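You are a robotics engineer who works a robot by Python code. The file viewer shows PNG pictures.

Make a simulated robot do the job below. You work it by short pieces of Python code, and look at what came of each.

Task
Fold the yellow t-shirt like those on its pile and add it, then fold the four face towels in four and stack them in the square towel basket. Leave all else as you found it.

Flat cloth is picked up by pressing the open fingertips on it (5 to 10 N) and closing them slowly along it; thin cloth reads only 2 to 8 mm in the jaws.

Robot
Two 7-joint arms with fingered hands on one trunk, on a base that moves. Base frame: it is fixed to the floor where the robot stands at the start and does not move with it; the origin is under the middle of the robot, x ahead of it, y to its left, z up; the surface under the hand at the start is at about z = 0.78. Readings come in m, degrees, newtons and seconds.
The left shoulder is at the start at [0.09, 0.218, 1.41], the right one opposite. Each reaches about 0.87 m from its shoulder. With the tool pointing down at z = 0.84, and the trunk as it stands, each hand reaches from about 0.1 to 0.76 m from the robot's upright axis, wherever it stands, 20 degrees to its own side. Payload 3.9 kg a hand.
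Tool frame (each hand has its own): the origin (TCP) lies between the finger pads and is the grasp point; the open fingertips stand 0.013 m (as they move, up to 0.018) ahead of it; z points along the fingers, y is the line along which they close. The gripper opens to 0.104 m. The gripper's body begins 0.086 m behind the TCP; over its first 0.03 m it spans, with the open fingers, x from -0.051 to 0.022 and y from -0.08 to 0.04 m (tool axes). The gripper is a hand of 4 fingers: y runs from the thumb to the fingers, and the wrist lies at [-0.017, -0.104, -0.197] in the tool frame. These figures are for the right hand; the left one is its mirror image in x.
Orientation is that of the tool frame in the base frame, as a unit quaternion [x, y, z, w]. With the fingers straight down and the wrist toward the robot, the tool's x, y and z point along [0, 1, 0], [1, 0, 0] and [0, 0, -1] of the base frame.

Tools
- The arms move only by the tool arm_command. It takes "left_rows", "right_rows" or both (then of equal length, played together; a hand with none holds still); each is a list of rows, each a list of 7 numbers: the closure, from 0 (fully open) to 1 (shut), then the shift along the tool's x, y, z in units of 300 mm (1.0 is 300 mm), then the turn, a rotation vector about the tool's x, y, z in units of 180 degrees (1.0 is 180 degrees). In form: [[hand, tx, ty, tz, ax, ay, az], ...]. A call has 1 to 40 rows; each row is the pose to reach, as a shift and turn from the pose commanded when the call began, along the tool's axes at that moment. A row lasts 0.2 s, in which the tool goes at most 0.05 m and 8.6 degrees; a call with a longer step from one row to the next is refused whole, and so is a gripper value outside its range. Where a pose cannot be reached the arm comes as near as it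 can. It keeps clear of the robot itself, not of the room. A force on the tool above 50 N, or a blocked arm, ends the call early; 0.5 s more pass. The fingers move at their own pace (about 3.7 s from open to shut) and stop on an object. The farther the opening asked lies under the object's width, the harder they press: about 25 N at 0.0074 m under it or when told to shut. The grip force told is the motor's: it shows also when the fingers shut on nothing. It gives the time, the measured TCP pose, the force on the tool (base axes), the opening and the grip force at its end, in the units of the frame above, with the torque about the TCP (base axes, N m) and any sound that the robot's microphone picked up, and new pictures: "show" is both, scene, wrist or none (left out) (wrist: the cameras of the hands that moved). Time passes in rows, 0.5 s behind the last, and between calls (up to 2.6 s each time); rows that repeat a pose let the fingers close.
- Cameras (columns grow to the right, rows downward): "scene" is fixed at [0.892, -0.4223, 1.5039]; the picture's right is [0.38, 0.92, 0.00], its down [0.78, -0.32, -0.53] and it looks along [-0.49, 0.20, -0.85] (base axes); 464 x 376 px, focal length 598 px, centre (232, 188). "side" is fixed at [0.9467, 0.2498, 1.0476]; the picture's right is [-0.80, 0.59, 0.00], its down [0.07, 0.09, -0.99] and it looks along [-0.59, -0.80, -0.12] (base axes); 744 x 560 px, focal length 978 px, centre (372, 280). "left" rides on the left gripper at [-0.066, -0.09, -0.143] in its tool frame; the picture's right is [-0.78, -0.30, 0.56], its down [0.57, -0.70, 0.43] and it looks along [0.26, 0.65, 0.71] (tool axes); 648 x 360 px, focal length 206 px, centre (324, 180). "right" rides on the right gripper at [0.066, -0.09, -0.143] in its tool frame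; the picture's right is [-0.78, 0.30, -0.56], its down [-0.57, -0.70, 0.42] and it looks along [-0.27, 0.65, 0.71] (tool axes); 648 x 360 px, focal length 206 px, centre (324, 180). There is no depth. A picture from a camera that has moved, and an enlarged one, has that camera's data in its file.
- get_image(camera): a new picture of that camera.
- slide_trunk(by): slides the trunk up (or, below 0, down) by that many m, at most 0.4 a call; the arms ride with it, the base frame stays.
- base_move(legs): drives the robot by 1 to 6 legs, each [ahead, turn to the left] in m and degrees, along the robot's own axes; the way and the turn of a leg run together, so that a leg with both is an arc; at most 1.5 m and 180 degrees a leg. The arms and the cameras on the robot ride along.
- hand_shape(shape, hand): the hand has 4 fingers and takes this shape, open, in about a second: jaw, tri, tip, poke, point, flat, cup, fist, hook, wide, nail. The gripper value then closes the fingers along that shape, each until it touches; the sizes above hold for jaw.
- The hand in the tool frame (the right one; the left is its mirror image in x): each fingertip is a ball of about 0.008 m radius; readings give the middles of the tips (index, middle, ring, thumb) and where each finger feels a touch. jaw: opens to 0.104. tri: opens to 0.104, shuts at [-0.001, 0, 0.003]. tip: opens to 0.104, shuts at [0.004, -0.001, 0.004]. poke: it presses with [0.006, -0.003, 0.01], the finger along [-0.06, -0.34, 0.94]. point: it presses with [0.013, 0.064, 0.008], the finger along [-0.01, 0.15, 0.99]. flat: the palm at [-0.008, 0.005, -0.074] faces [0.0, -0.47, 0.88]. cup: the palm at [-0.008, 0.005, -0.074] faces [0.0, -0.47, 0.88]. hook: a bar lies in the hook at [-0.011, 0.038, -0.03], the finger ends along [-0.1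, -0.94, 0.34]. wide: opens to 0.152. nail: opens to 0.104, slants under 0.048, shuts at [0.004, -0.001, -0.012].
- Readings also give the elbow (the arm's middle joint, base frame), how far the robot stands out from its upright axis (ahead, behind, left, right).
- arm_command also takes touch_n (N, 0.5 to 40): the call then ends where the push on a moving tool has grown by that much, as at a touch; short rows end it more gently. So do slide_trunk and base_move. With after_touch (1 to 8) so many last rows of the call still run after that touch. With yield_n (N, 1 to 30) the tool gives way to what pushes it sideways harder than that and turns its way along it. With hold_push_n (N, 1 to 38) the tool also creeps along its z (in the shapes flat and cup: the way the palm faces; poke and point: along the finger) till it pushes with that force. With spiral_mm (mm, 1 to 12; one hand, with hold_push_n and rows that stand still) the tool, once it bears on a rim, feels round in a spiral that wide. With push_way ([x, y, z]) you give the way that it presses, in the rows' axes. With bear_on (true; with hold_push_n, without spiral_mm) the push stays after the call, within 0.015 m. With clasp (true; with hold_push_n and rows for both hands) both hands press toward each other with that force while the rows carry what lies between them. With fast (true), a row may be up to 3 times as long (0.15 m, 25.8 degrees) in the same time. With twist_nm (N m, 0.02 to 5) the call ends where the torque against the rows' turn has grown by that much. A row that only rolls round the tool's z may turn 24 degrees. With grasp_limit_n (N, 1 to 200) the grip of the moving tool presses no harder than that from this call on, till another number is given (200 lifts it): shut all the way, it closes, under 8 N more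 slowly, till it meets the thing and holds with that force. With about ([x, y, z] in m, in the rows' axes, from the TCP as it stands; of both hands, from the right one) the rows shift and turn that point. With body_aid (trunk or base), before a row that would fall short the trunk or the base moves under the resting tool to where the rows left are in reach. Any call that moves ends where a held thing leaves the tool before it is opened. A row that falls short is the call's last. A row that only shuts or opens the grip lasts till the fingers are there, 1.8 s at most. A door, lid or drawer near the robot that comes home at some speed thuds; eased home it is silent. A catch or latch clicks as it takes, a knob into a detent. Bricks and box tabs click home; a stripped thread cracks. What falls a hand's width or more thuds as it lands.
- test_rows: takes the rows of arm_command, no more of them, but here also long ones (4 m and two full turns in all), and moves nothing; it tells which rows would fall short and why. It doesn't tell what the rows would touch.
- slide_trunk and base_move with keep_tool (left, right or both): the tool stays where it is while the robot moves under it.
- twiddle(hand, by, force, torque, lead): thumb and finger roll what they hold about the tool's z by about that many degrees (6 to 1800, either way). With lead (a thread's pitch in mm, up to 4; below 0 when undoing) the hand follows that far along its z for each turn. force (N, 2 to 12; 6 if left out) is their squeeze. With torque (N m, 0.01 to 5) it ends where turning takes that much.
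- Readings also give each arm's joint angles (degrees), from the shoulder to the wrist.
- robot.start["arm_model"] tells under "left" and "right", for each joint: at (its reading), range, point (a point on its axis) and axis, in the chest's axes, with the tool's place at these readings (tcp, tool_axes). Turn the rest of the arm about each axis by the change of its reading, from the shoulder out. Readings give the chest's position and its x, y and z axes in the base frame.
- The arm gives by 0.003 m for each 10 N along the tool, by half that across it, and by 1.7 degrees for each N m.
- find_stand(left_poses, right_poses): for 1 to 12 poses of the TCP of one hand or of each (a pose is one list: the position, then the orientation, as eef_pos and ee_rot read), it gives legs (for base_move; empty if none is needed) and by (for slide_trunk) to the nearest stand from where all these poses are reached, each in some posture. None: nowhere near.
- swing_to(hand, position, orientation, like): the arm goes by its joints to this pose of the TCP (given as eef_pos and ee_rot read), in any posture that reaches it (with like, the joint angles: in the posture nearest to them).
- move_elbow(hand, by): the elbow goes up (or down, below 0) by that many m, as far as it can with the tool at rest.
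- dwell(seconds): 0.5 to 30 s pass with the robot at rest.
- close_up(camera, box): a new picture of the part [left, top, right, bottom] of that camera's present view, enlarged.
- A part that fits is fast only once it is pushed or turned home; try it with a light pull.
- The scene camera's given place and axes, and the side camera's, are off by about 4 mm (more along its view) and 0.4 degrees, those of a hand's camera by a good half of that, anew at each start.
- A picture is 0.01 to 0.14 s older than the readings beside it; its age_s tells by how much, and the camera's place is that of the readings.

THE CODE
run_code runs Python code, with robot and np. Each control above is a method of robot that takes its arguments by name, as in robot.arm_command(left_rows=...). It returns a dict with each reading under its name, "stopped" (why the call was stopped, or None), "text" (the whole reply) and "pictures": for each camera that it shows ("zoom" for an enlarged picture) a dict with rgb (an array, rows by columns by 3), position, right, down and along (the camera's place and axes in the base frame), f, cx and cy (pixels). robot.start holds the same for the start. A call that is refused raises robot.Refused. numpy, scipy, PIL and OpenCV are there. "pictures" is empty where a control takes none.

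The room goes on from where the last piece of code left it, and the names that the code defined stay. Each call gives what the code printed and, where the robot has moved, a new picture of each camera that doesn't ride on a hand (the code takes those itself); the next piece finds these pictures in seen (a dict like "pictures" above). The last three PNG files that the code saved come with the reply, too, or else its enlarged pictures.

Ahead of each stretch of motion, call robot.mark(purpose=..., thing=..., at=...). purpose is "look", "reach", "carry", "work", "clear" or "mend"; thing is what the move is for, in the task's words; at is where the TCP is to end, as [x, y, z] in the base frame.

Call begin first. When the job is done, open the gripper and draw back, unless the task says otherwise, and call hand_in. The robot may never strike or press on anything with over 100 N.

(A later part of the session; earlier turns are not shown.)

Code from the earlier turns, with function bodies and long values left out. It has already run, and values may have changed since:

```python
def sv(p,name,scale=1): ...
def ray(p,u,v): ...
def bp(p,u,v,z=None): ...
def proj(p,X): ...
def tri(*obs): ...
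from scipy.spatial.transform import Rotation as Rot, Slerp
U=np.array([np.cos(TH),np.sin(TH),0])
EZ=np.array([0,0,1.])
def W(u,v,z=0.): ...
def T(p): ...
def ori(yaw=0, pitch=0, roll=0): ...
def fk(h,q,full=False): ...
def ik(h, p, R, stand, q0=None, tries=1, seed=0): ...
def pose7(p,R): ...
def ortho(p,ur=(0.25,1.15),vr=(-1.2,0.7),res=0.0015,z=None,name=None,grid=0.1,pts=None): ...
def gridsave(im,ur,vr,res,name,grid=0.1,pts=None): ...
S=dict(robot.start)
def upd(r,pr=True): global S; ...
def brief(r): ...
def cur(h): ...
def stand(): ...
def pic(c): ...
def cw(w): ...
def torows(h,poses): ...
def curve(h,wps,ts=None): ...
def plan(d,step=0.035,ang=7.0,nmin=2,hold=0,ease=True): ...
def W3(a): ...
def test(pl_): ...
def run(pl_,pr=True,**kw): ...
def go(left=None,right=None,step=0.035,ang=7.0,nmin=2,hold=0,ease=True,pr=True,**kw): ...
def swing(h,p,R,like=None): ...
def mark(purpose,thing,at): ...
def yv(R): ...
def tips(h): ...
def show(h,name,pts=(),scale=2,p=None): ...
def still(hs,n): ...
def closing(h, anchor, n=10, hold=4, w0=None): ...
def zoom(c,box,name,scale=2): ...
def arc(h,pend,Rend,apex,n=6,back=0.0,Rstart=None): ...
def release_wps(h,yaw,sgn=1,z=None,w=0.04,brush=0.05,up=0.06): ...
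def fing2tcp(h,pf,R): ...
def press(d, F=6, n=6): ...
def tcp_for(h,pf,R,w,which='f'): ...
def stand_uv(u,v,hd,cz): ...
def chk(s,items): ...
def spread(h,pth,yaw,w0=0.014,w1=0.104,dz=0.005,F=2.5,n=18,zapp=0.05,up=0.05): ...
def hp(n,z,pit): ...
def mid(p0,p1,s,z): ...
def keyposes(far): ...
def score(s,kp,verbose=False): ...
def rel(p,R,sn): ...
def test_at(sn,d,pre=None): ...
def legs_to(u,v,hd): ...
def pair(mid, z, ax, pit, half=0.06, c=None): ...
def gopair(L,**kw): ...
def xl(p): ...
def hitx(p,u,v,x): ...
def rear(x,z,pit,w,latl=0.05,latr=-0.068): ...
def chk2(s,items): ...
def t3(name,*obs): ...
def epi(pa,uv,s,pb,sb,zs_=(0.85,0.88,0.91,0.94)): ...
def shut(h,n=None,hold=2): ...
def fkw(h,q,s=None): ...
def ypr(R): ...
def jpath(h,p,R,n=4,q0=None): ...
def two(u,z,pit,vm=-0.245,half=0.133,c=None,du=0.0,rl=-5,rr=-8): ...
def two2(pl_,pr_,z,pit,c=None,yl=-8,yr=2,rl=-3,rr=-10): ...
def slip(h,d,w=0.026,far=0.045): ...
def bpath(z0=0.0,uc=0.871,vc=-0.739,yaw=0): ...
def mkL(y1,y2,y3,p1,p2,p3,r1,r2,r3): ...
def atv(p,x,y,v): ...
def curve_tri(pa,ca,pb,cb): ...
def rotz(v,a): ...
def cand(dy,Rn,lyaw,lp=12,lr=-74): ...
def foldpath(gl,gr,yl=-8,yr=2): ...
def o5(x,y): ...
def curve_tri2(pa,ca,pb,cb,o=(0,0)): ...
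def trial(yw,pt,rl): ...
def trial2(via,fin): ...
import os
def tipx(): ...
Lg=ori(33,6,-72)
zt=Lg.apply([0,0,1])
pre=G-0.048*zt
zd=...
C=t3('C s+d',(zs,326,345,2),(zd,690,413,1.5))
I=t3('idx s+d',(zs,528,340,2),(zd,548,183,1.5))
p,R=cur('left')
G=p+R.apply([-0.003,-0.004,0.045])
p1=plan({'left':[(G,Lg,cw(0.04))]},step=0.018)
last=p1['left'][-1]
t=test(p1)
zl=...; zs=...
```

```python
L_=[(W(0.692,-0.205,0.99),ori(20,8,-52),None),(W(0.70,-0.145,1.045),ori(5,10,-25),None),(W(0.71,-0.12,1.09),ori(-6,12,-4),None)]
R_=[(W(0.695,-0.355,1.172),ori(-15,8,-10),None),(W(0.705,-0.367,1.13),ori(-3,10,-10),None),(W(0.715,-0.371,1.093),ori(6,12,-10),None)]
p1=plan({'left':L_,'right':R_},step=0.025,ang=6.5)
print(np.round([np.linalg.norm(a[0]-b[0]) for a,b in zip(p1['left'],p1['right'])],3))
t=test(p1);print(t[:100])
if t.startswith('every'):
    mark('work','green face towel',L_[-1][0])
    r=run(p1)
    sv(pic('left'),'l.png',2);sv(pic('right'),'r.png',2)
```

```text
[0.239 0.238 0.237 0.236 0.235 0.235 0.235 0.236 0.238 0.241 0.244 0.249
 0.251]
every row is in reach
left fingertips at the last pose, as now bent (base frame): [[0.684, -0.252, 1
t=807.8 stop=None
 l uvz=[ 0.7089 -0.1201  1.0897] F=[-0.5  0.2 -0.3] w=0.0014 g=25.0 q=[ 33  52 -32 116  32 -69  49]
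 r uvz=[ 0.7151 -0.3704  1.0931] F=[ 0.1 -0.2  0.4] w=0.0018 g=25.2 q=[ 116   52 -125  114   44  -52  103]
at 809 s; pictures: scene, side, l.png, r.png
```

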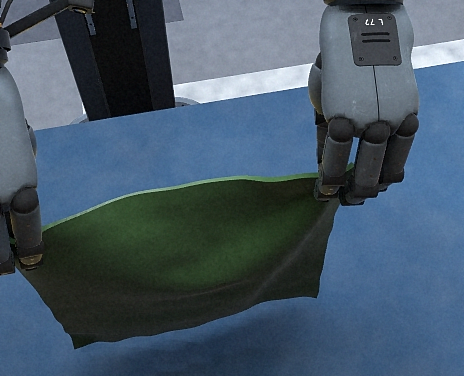

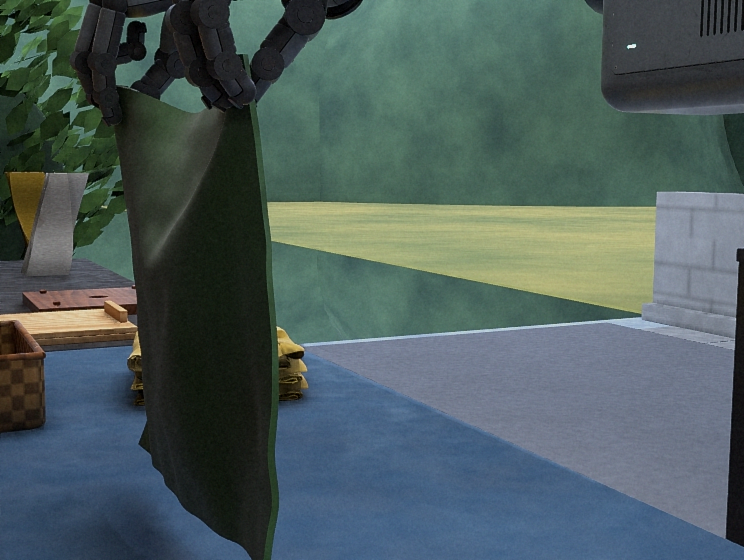

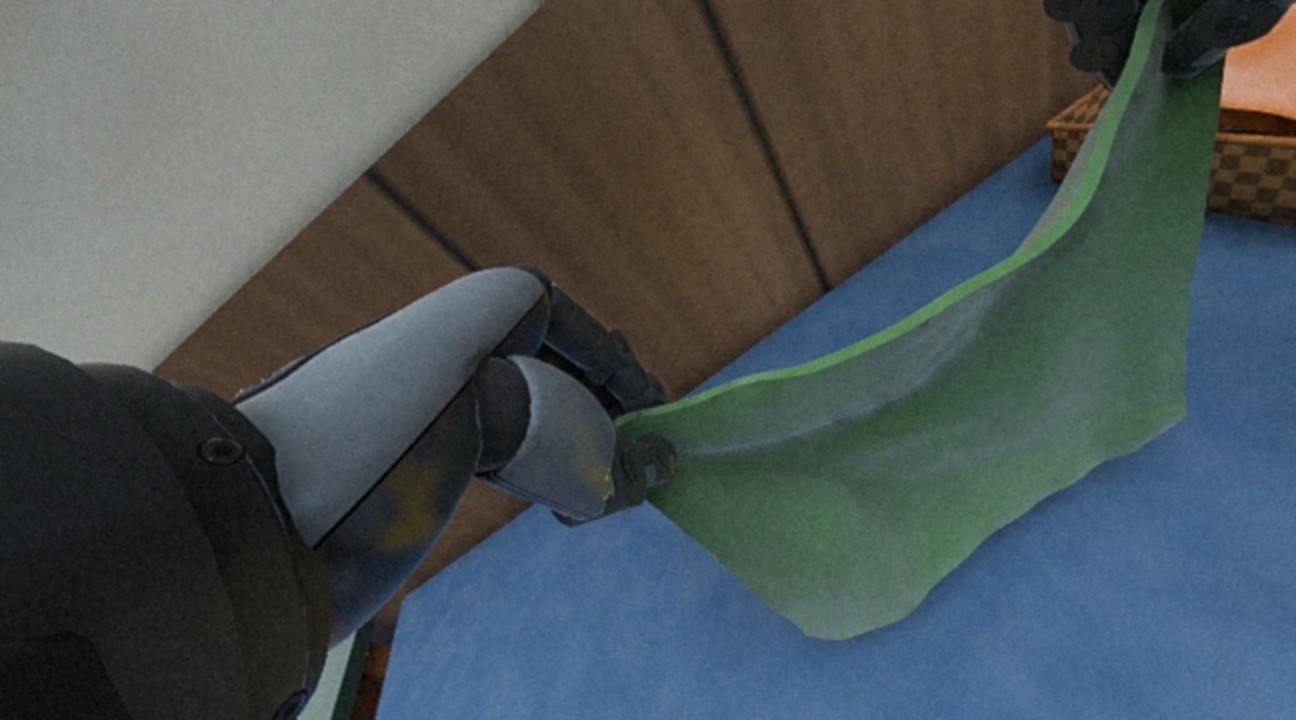

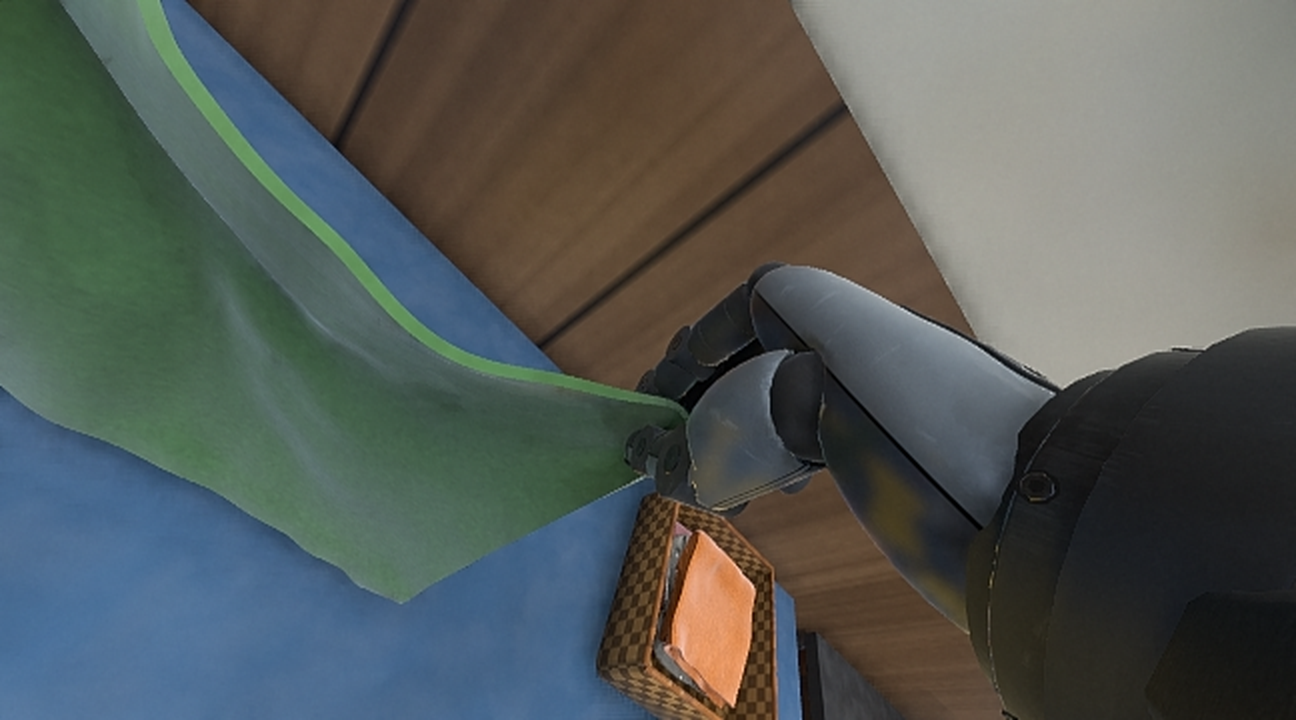

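```python
s_=pic('scene');a=pic('left');b=pic('right');d_=pic('side');sv(s_,'s.png',2);sv(b,'r.png',2);sv(a,'l.png',2)
zd=zoom('side',(60,0,330,200),'zd.png',1.5)
t3('BR s+r',(s_,75,348,1),(b,402,602,2));t3('BR s+l',(s_,75,348,1),(a,1186,412,2));t3('BL s+l',(s_,318,297,1),(a,812,638,2))
t3('TL',(s_,353,165,1),(d_,243,55,1))
os.utime('s.png');os.utime('zd.png')
```

```text
BR s+r [ 0.704 -0.394  0.819] 1.0
BR s+l [ 0.7   -0.397  0.817] 5.1
BL s+l [ 0.701 -0.093  0.808] 3.1
TL [ 0.708 -0.108  1.108] 2.1
at 811 s; pictures: l.png, s.png, zd.png
```

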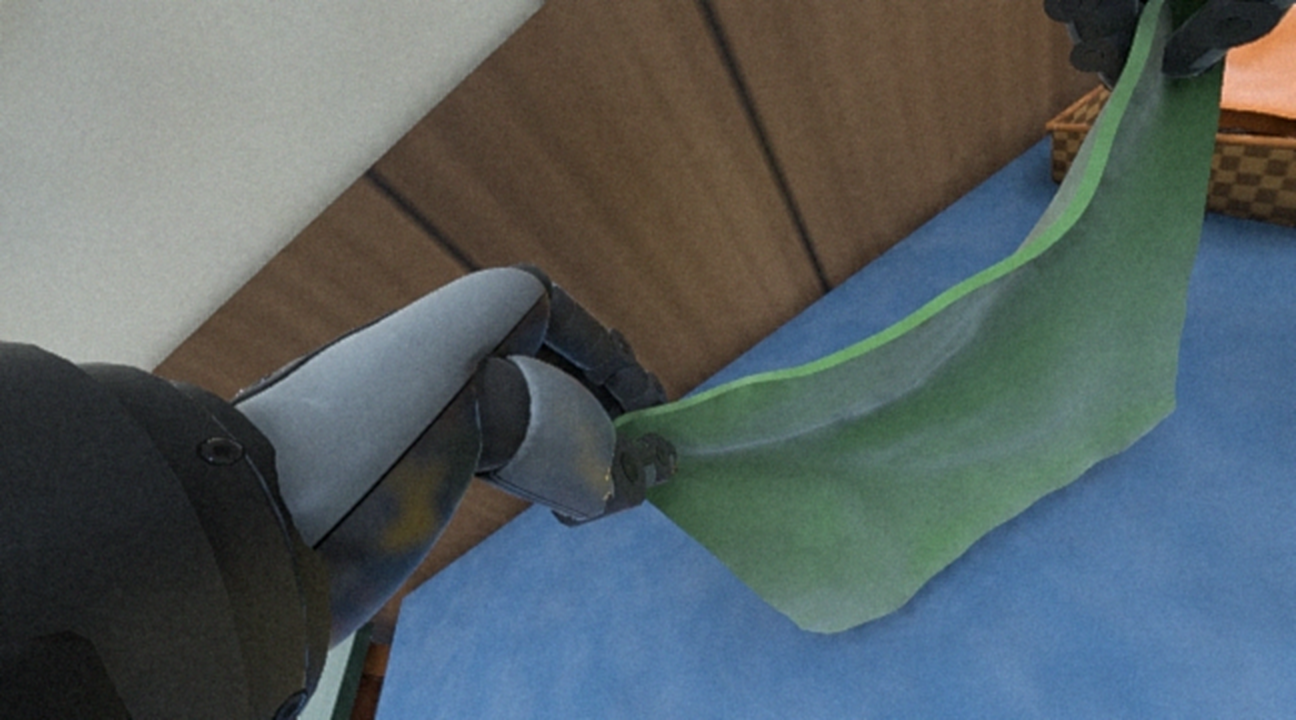

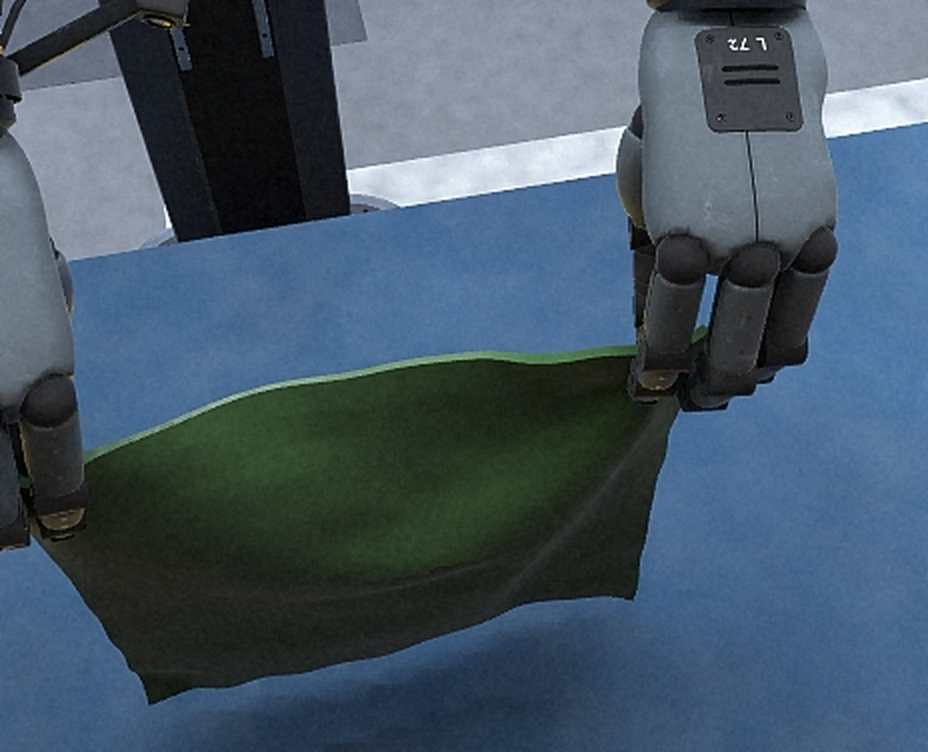

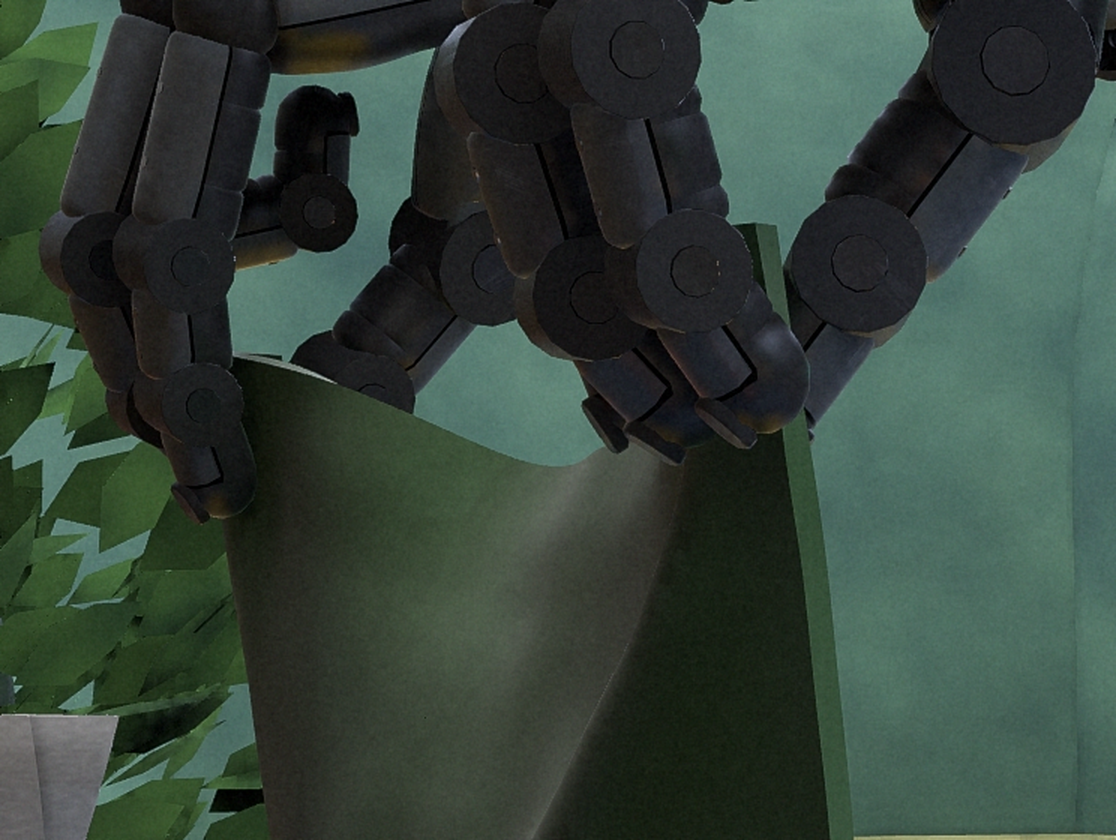

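```python
def twog(u,z,pit,half=0.128):
    a,b=two(u,z,pit,half=half)
    return (a[0]+0.005*EZ,a[1],a[2]),(b[0]-0.005*EZ,b[1],b[2])
p1,ok=gopair([twog(0.697,1.062,15,0.127),twog(0.65,1.036,18),twog(0.597,0.974,15),twog(0.555,0.93,5)],step=0.02)
if ok:
    mark('work','green face towel',p1['left'][-1][0])
    r=run(p1)
    s_=pic('scene');ortho(s_,ur=(0.48,0.80),vr=(-0.45,-0.03),res=0.0005,z=0.781,name='o.png',grid=0.02)
    sv(pic('left'),'l.png',2);sv(pic('right'),'r.png',2)
```

```text
13 every row is in reach
t=813.6 stop=None
 l uvz=[ 0.5527 -0.1168  0.9329] F=[-0.2  0.1  0.2] w=0.0014 g=25.0 q=[  1  55 -36 132  12 -61  56]
 r uvz=[ 0.5572 -0.3734  0.9273] F=[ 0.2 -0.2  0.3] w=0.0018 g=24.5 q=[  90   52 -125  129   18  -67  119]
at 814 s; pictures: scene, side, o.png, l.png, r.png
```

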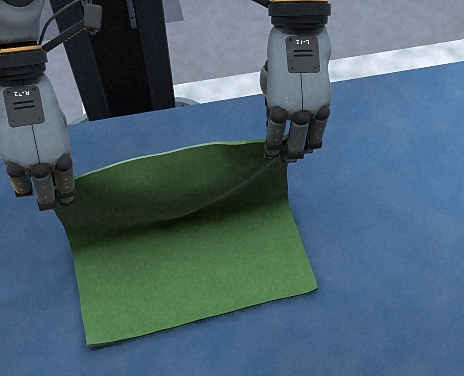

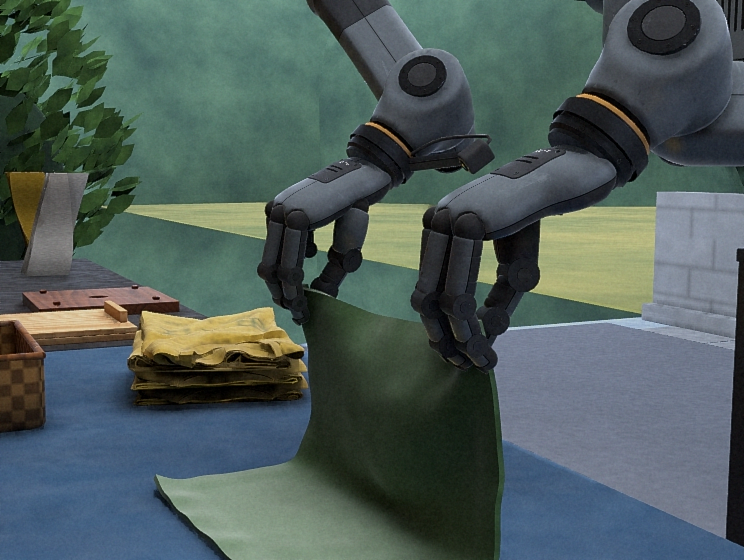

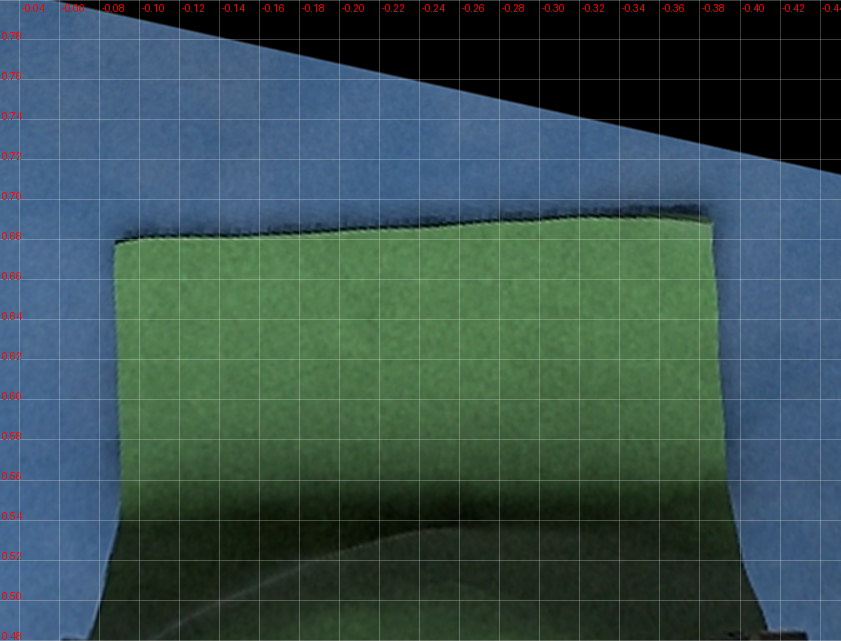

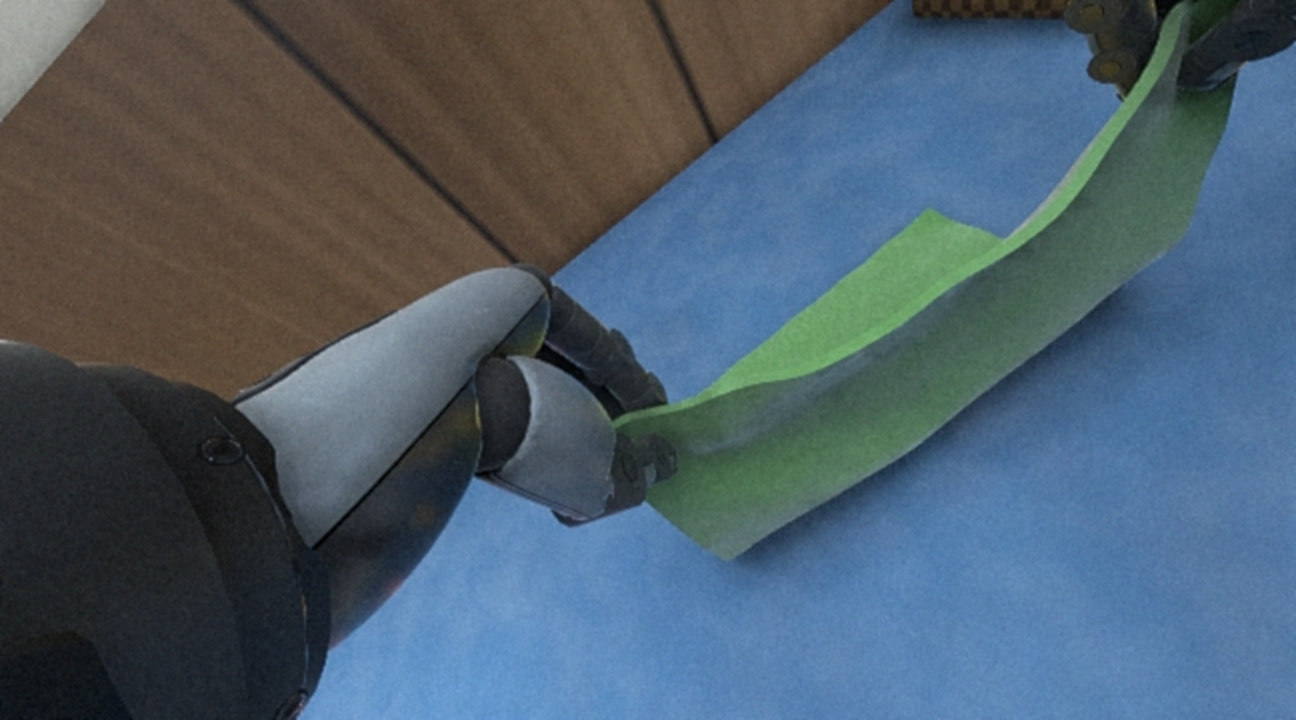

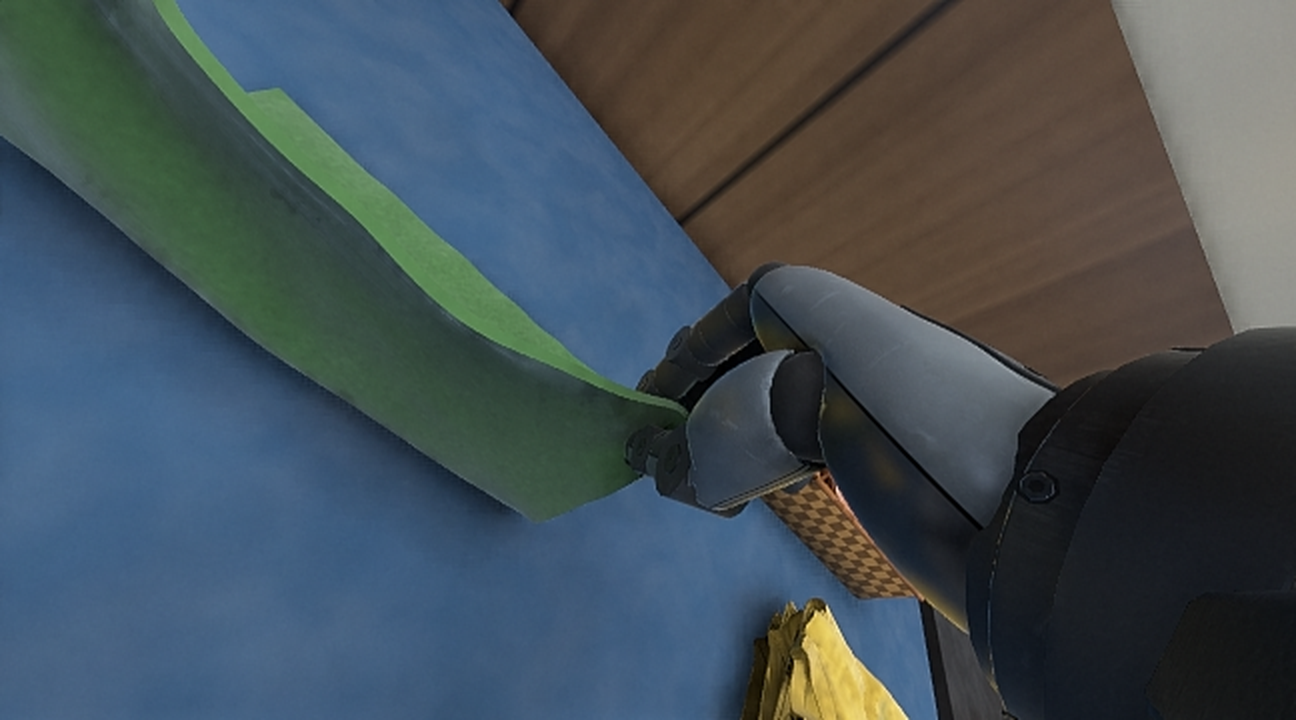

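```python
gl=(0.648,-0.100);gr=(0.657,-0.356)
p1,ok=gopair(foldpath(gl,gr,-4,6),step=0.02,ang=6)
if ok:
    mark('work','green face towel',p1['left'][-1][0])
    r=run(p1)
    s_=pic('scene');ortho(s_,ur=(0.48,0.80),vr=(-0.45,-0.03),res=0.0005,z=0.781,name='o.png',grid=0.02)
    a=pic('left');b=pic('right');sv(a,'l.png',2);sv(b,'r.png',2)
```

```text
9 every row is in reach
t=816.7 stop=None
 l uvz=[ 0.6484 -0.0997  0.8189] F=[-0.7  0.   0.4] w=0.0014 g=24.6 q=[ 40  33 -47  72  53 -80  32]
 r uvz=[ 0.6574 -0.3561  0.8216] F=[0.8 0.  0.6] w=0.0018 g=25.0 q=[  81   21 -111   64   93  -57   49]
at 817 s; pictures: scene, side, o.png, l.png, r.png
```

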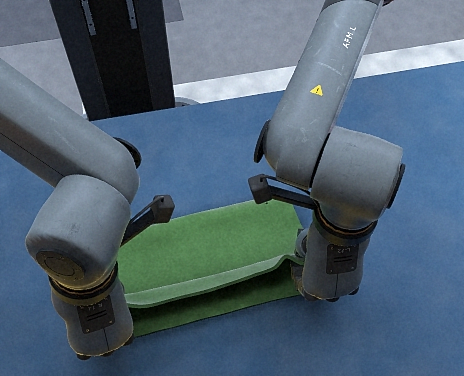

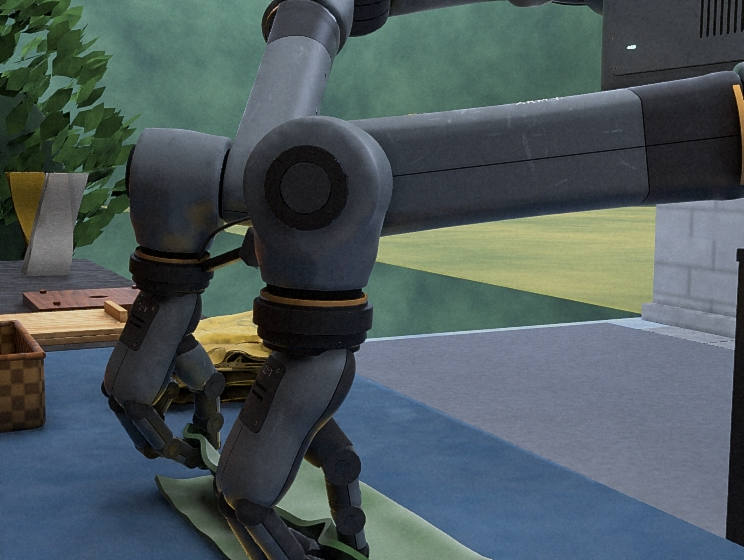

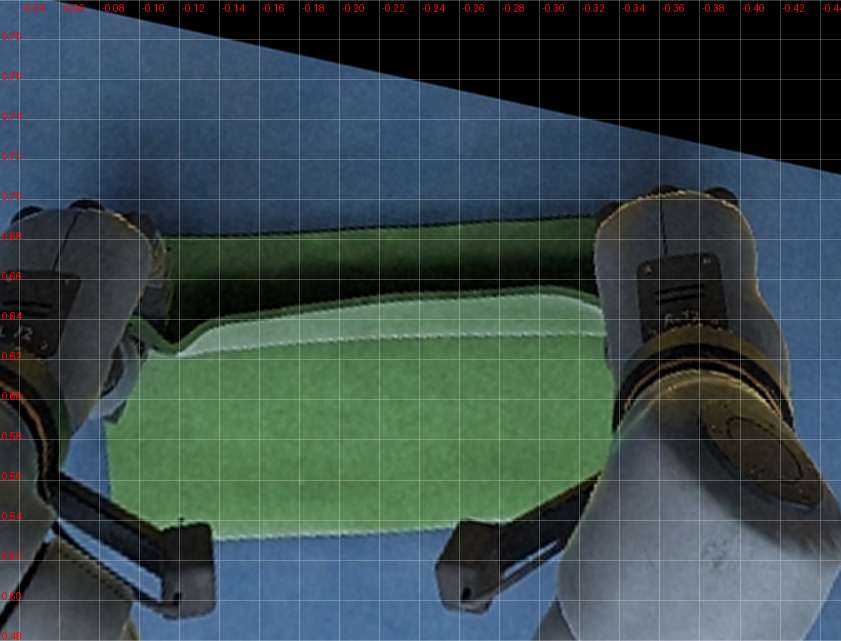

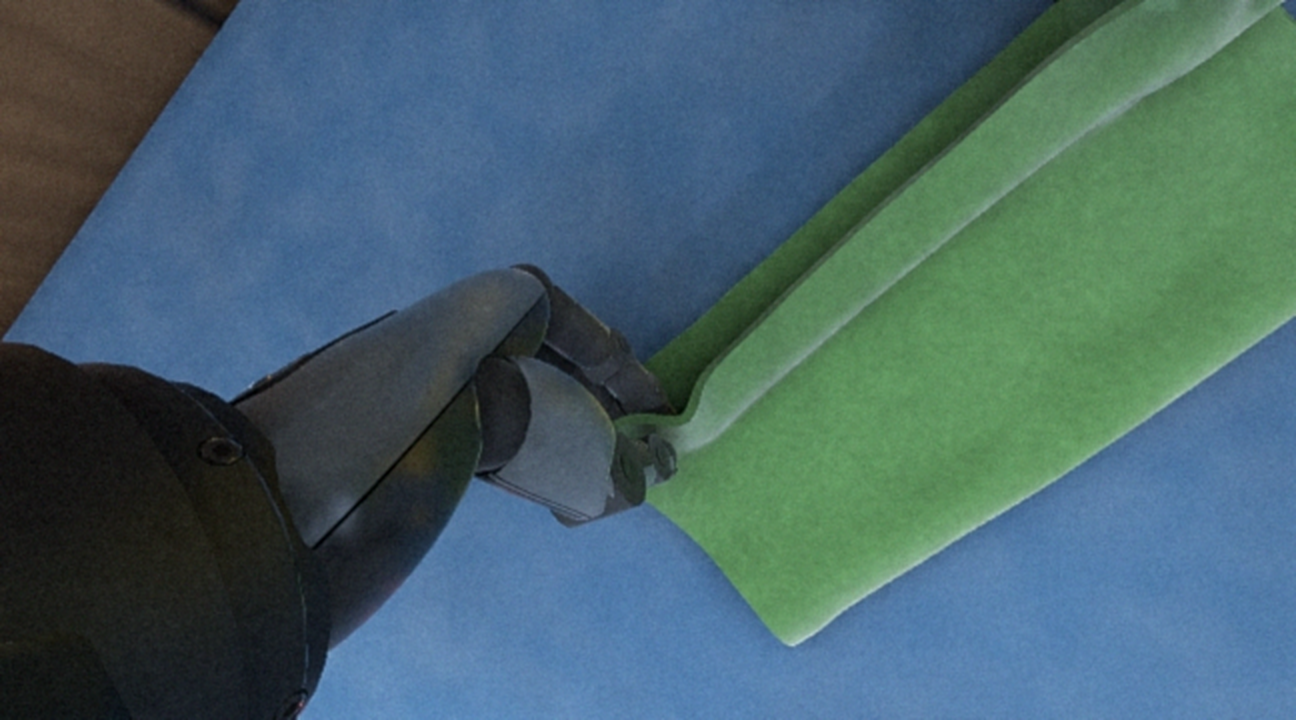

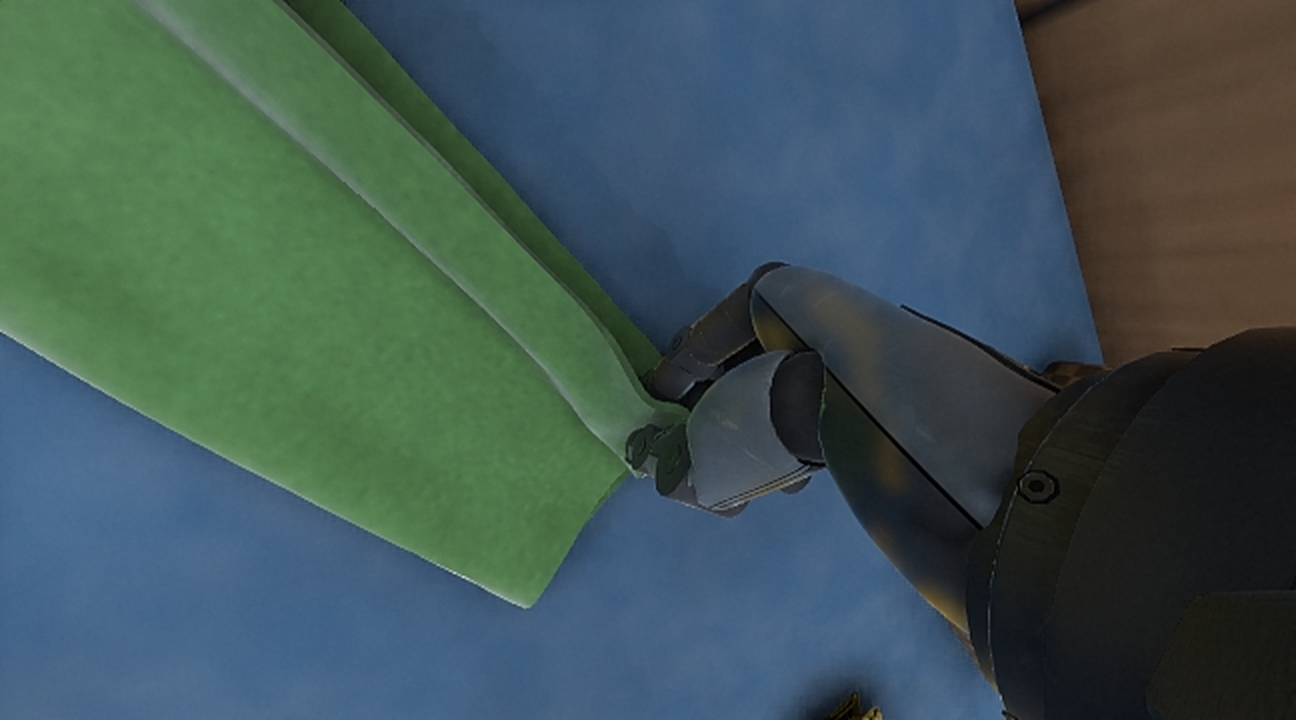

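```python
pL,RL=cur('left');pR,RR=cur('right')
pa=plan({'left':[(pL+0.0045*U,RL,None)],'right':[(pR+0.0045*U,RR,None)]},nmin=1,ease=False)
sl=[(x[0]+0.0045*U,x[1],x[2]) for x in slip('left',U)];sr=[(x[0]+0.0045*U,x[1],x[2]) for x in slip('right',U)]
n=5
for h,s0 in (('left',sl[0]),('right',sr[0])):
    q=pa[h][-1]
    pa[h]+=[(q[0]+(s0[0]-q[0])*k,q[1],q[2]+(s0[2]-q[2])*k) for k in (0.15,0.4,0.65,0.88,1.0)]
mark('clear','green face towel',W(0.67,-0.38,0.96))
t=test(pa);print(t[:40])
r=run(pa)
L_=[sl[1],(W(0.725,-0.085,0.89),ori(-8,-20,-10),None),(W(0.66,0.0,0.98),ori(-5,0,-10),None)]
R_=[(sr[1][0],ori(4,-26,-10),None),(W(0.735,-0.37,0.88),ori(15,-18,-8),None),(W(0.68,-0.37,0.96),ori(45,-5,-5),cw(0.05))]
p1=plan({'left':L_,'right':R_},step=0.025)
t=test(p1);print(t[:200])
if t.startswith('every'):
    r=run(p1)
    s_=pic('scene');ortho(s_,ur=(0.48,0.80),vr=(-0.45,-0.03),res=0.0005,z=0.785,name='o.png',grid=0.02)
    a=pic('left');b=pic('right');sv(a,'l.png',2);sv(b,'r.png',2)
```

```text
every row is in reach
left fingertips at
t=818.8 stop=None
 l uvz=[ 0.6527 -0.0997  0.8248] F=[-0.4  0.   0. ] w=0.0259 g=0.1 q=[ 40  33 -46  72  53 -80  32]
 r uvz=[ 0.6617 -0.3572  0.8272] F=[ 0.6 -0.5  0.6] w=0.0245 g=0.1 q=[  82   22 -110   64   94  -58   49]
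every row is in reach
left fingertips at the last pose, as now bent (base frame): [[0.667, -0.129, 0.977], [0.672, -0.11, 0.974], [0.677, -0.09, 0.974], [0.628, -0.109, 0.977]]
right fingertips at the
t=821.7 stop=None
 l uvz=[6.598e-01 4.000e-04 9.798e-01] F=[-0.4  0.   0.2] w=0.0263 g=0.0 q=[ 14  60 -20 112  51 -59  34]
 r uvz=[ 0.6798 -0.37    0.9604] F=[ 0.  -0.4  0.7] w=0.0486 g=0.1 q=[  95   54 -116  105   64  -26   43]
at 822 s; pictures: scene, side, o.png, l.png, r.png
```

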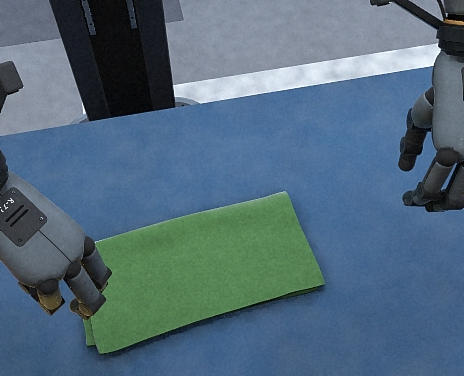

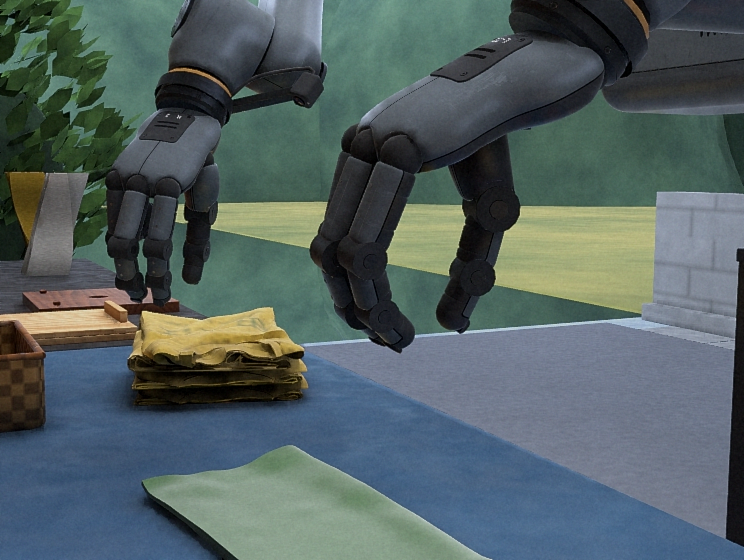

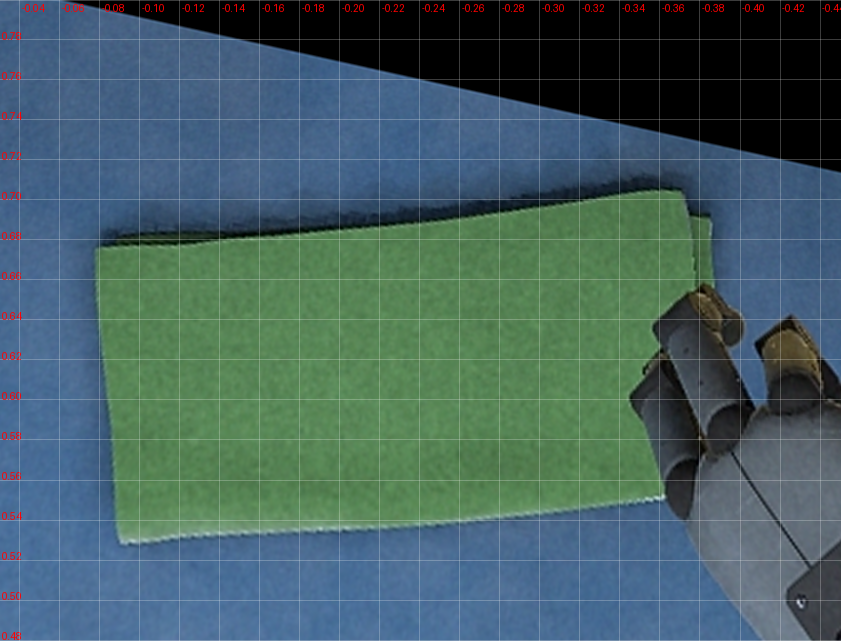

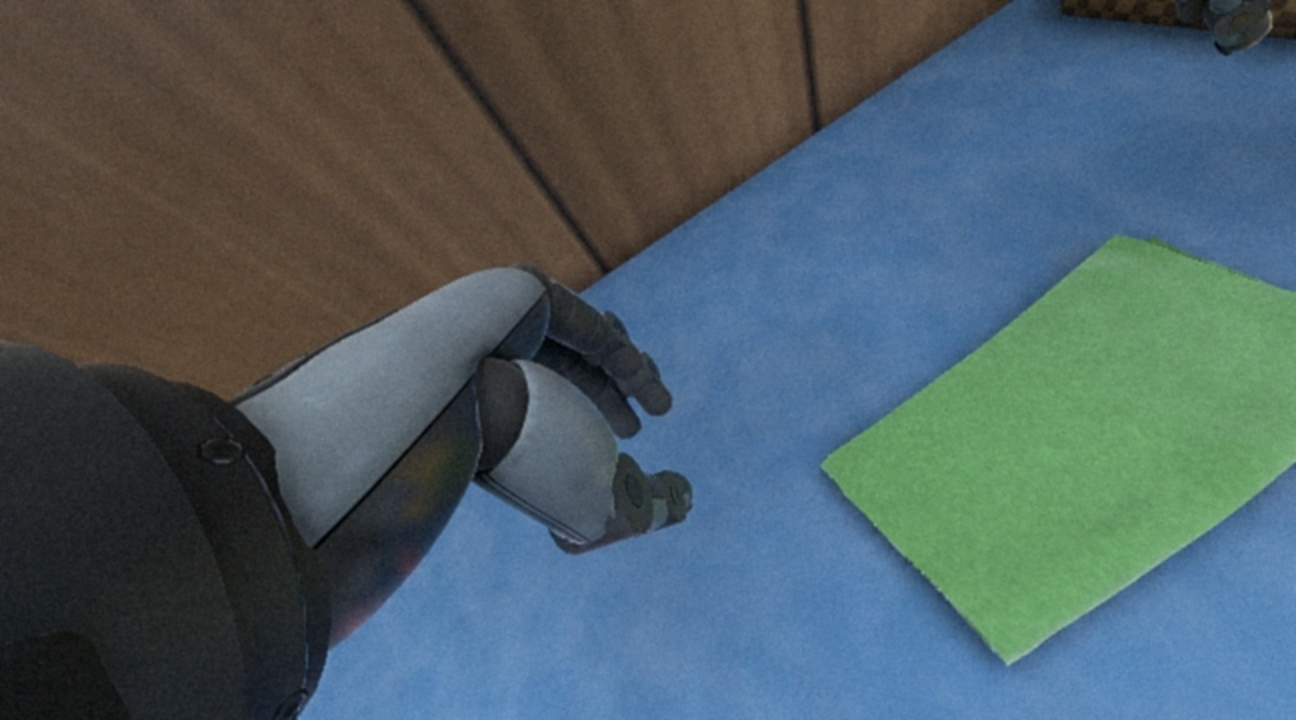

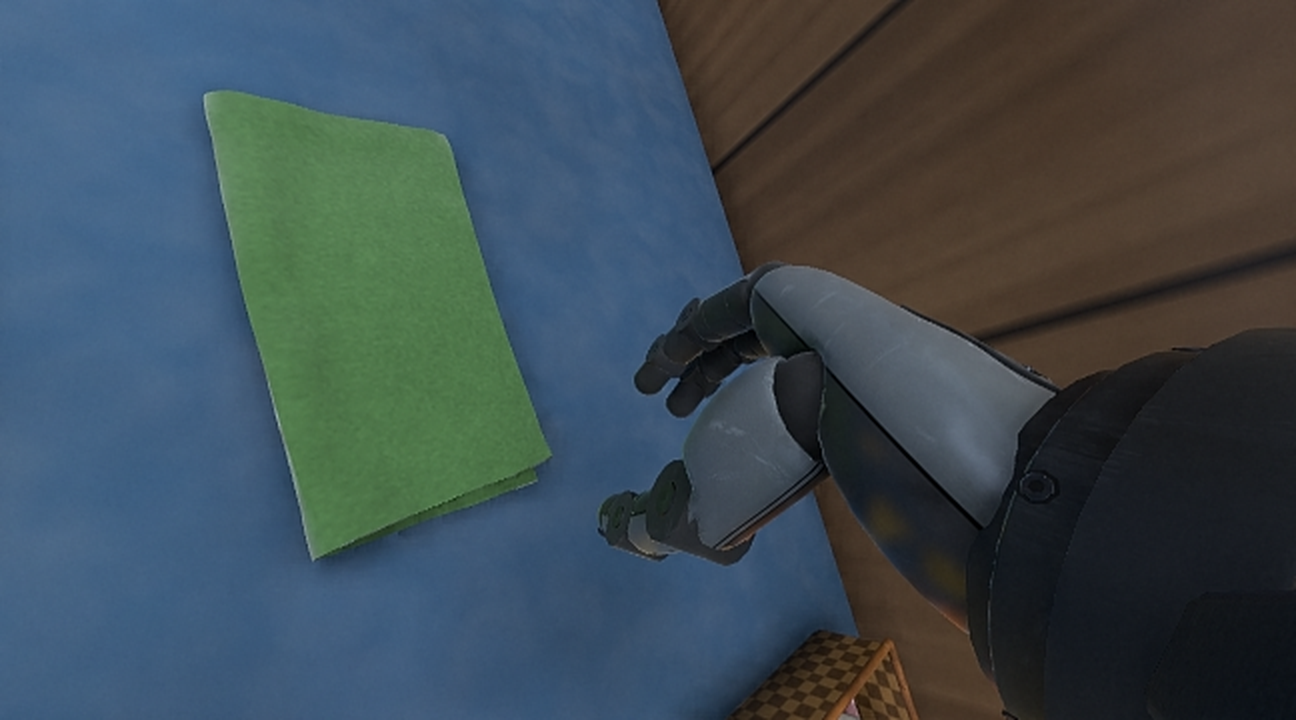

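```python
for nm,(x,y) in dict(NR=(314,560),NL=(205,95),FL=(447,135),FRt=(551,456),FRb=(537,480)).items(): print(nm,np.round(T(bp(b,x/2,y/2,0.785)),4))
for nm,(x,y) in dict(NL=(1008,665),FL=(820,466),FRt=(1115,236)).items(): print('l',nm,np.round(T(bp(a,x/2,y/2,0.785)),4))
zs=zoom('scene',(60,170,340,376),'zs.png',2)
ortho(b,ur=(0.48,0.80),vr=(-0.45,-0.03),res=0.0005,z=0.785,name='or.png',grid=0.02);
zd=zoom('side',(120,400,520,560),'zd.png',1.5)
```

```text
NR [ 0.5659 -0.3841  0.785 ]
NL [ 0.5385 -0.0787  0.785 ]
FL [ 0.6888 -0.0634  0.785 ]
FRt [ 0.7187 -0.3616  0.785 ]
FRb [ 0.7029 -0.3768  0.785 ]
l NL [ 0.5324 -0.0874  0.785 ]
l FL [ 0.6776 -0.0729  0.785 ]
l FRt [ 0.7099 -0.3667  0.785 ]
at 822 s; pictures: zs.png, or.png, zd.png
```

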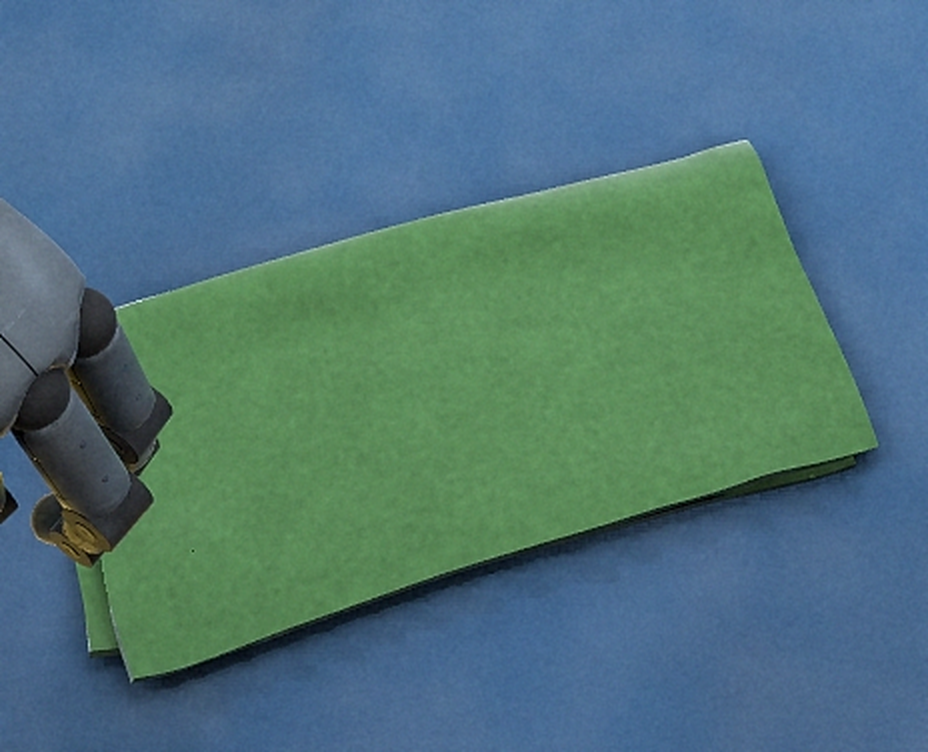

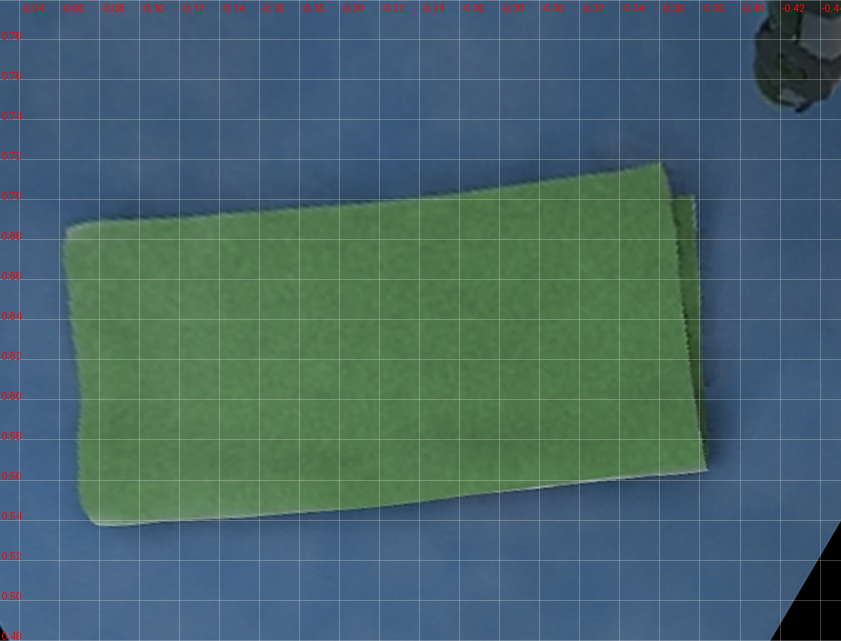

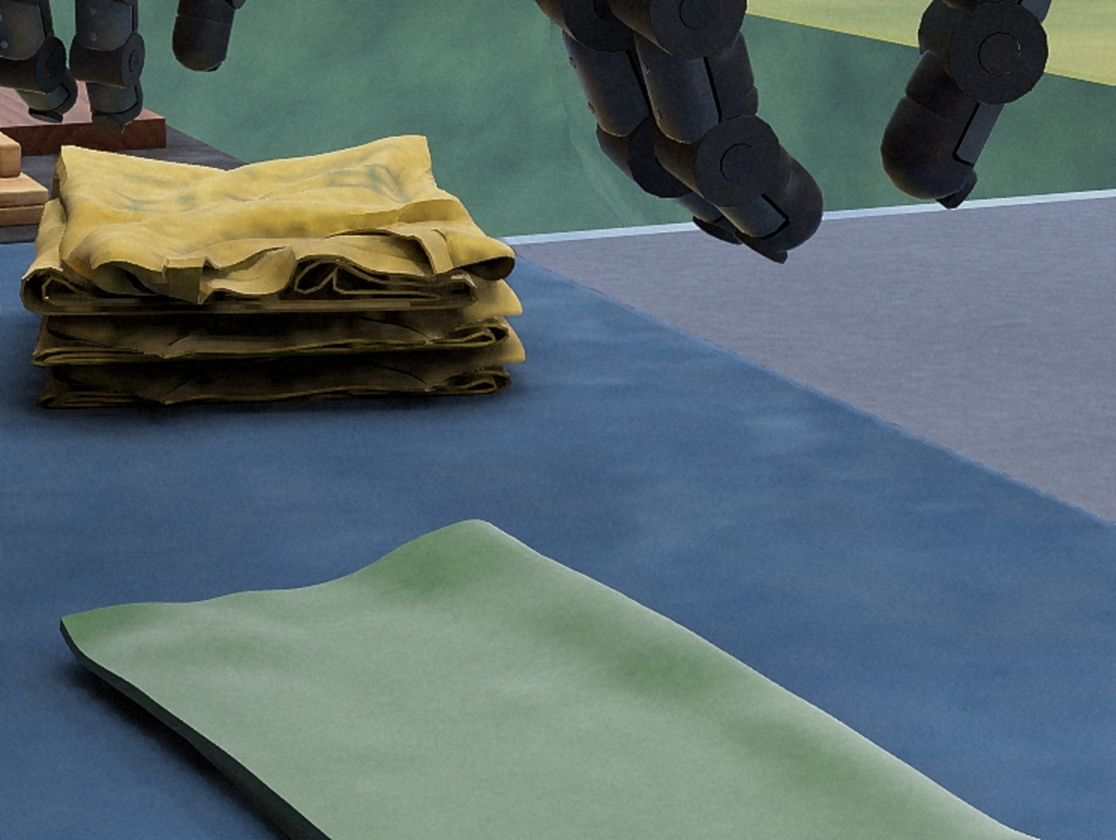

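```python
for k,v in list(globals().items()):
    if isinstance(v,Rot) and v.single:
        try: print(k,np.round(ypr(v),1),end='; ')
        except Exception as e: pass
print()
print(np.round(np.array(S['right_fingertips']),4))
Rp=ori(96,0,0)
R_=[(W(0.635,-0.27,0.90),ori(82,-1,-1),cw(0.05)),(W(0.6175,-0.2345,0.84),Rp,cw(0.05)),(W(0.6175,-0.2345,0.809),Rp,cw(0.05))]
p1=plan({'right':R_},step=0.025,ang=6.5);print(test(p1))
```

```text
RL [ -4. -35.  -3.]; RR [  6. -35. -10.]; Rl [-95.   8.   0.]; Rr [ 90. -10.  -0.]; R [ 33.   6. -72.]; Rs [-148.   -0.    0.]; Ra [45. -0. -0.]; Rb [-15. -11.  -0.]; Re [  0. -15.   0.]; Rg [12. -0. 72.]; Rm [96. -0.  0.]; Ro [30.  1. -0.]; Ro2 [72.  2. -0.]; Ro3 [72.  3.  0.]; RL0 [ -6.  -0. -10.]; Rb_ [80. -0.  0.]; Rh [ 58. -22. -12.]; Lg [ 33.   6. -72.]; 
[[ 0.0092  0.0319  0.0034]
 [-0.0119  0.0321  0.0043]
 [-0.0301 -0.0074 -0.0538]
 [-0.0004 -0.0337  0.0032]]
every row is in reach
right fingertips at the last pose, as now bent (base frame): [[0.559, -0.305, 0.806], [0.58, -0.305, 0.806], [0.596, -0.347, 0.864], [0.565, -0.372, 0.807]]
at 822 s; pictures: scene, side
```

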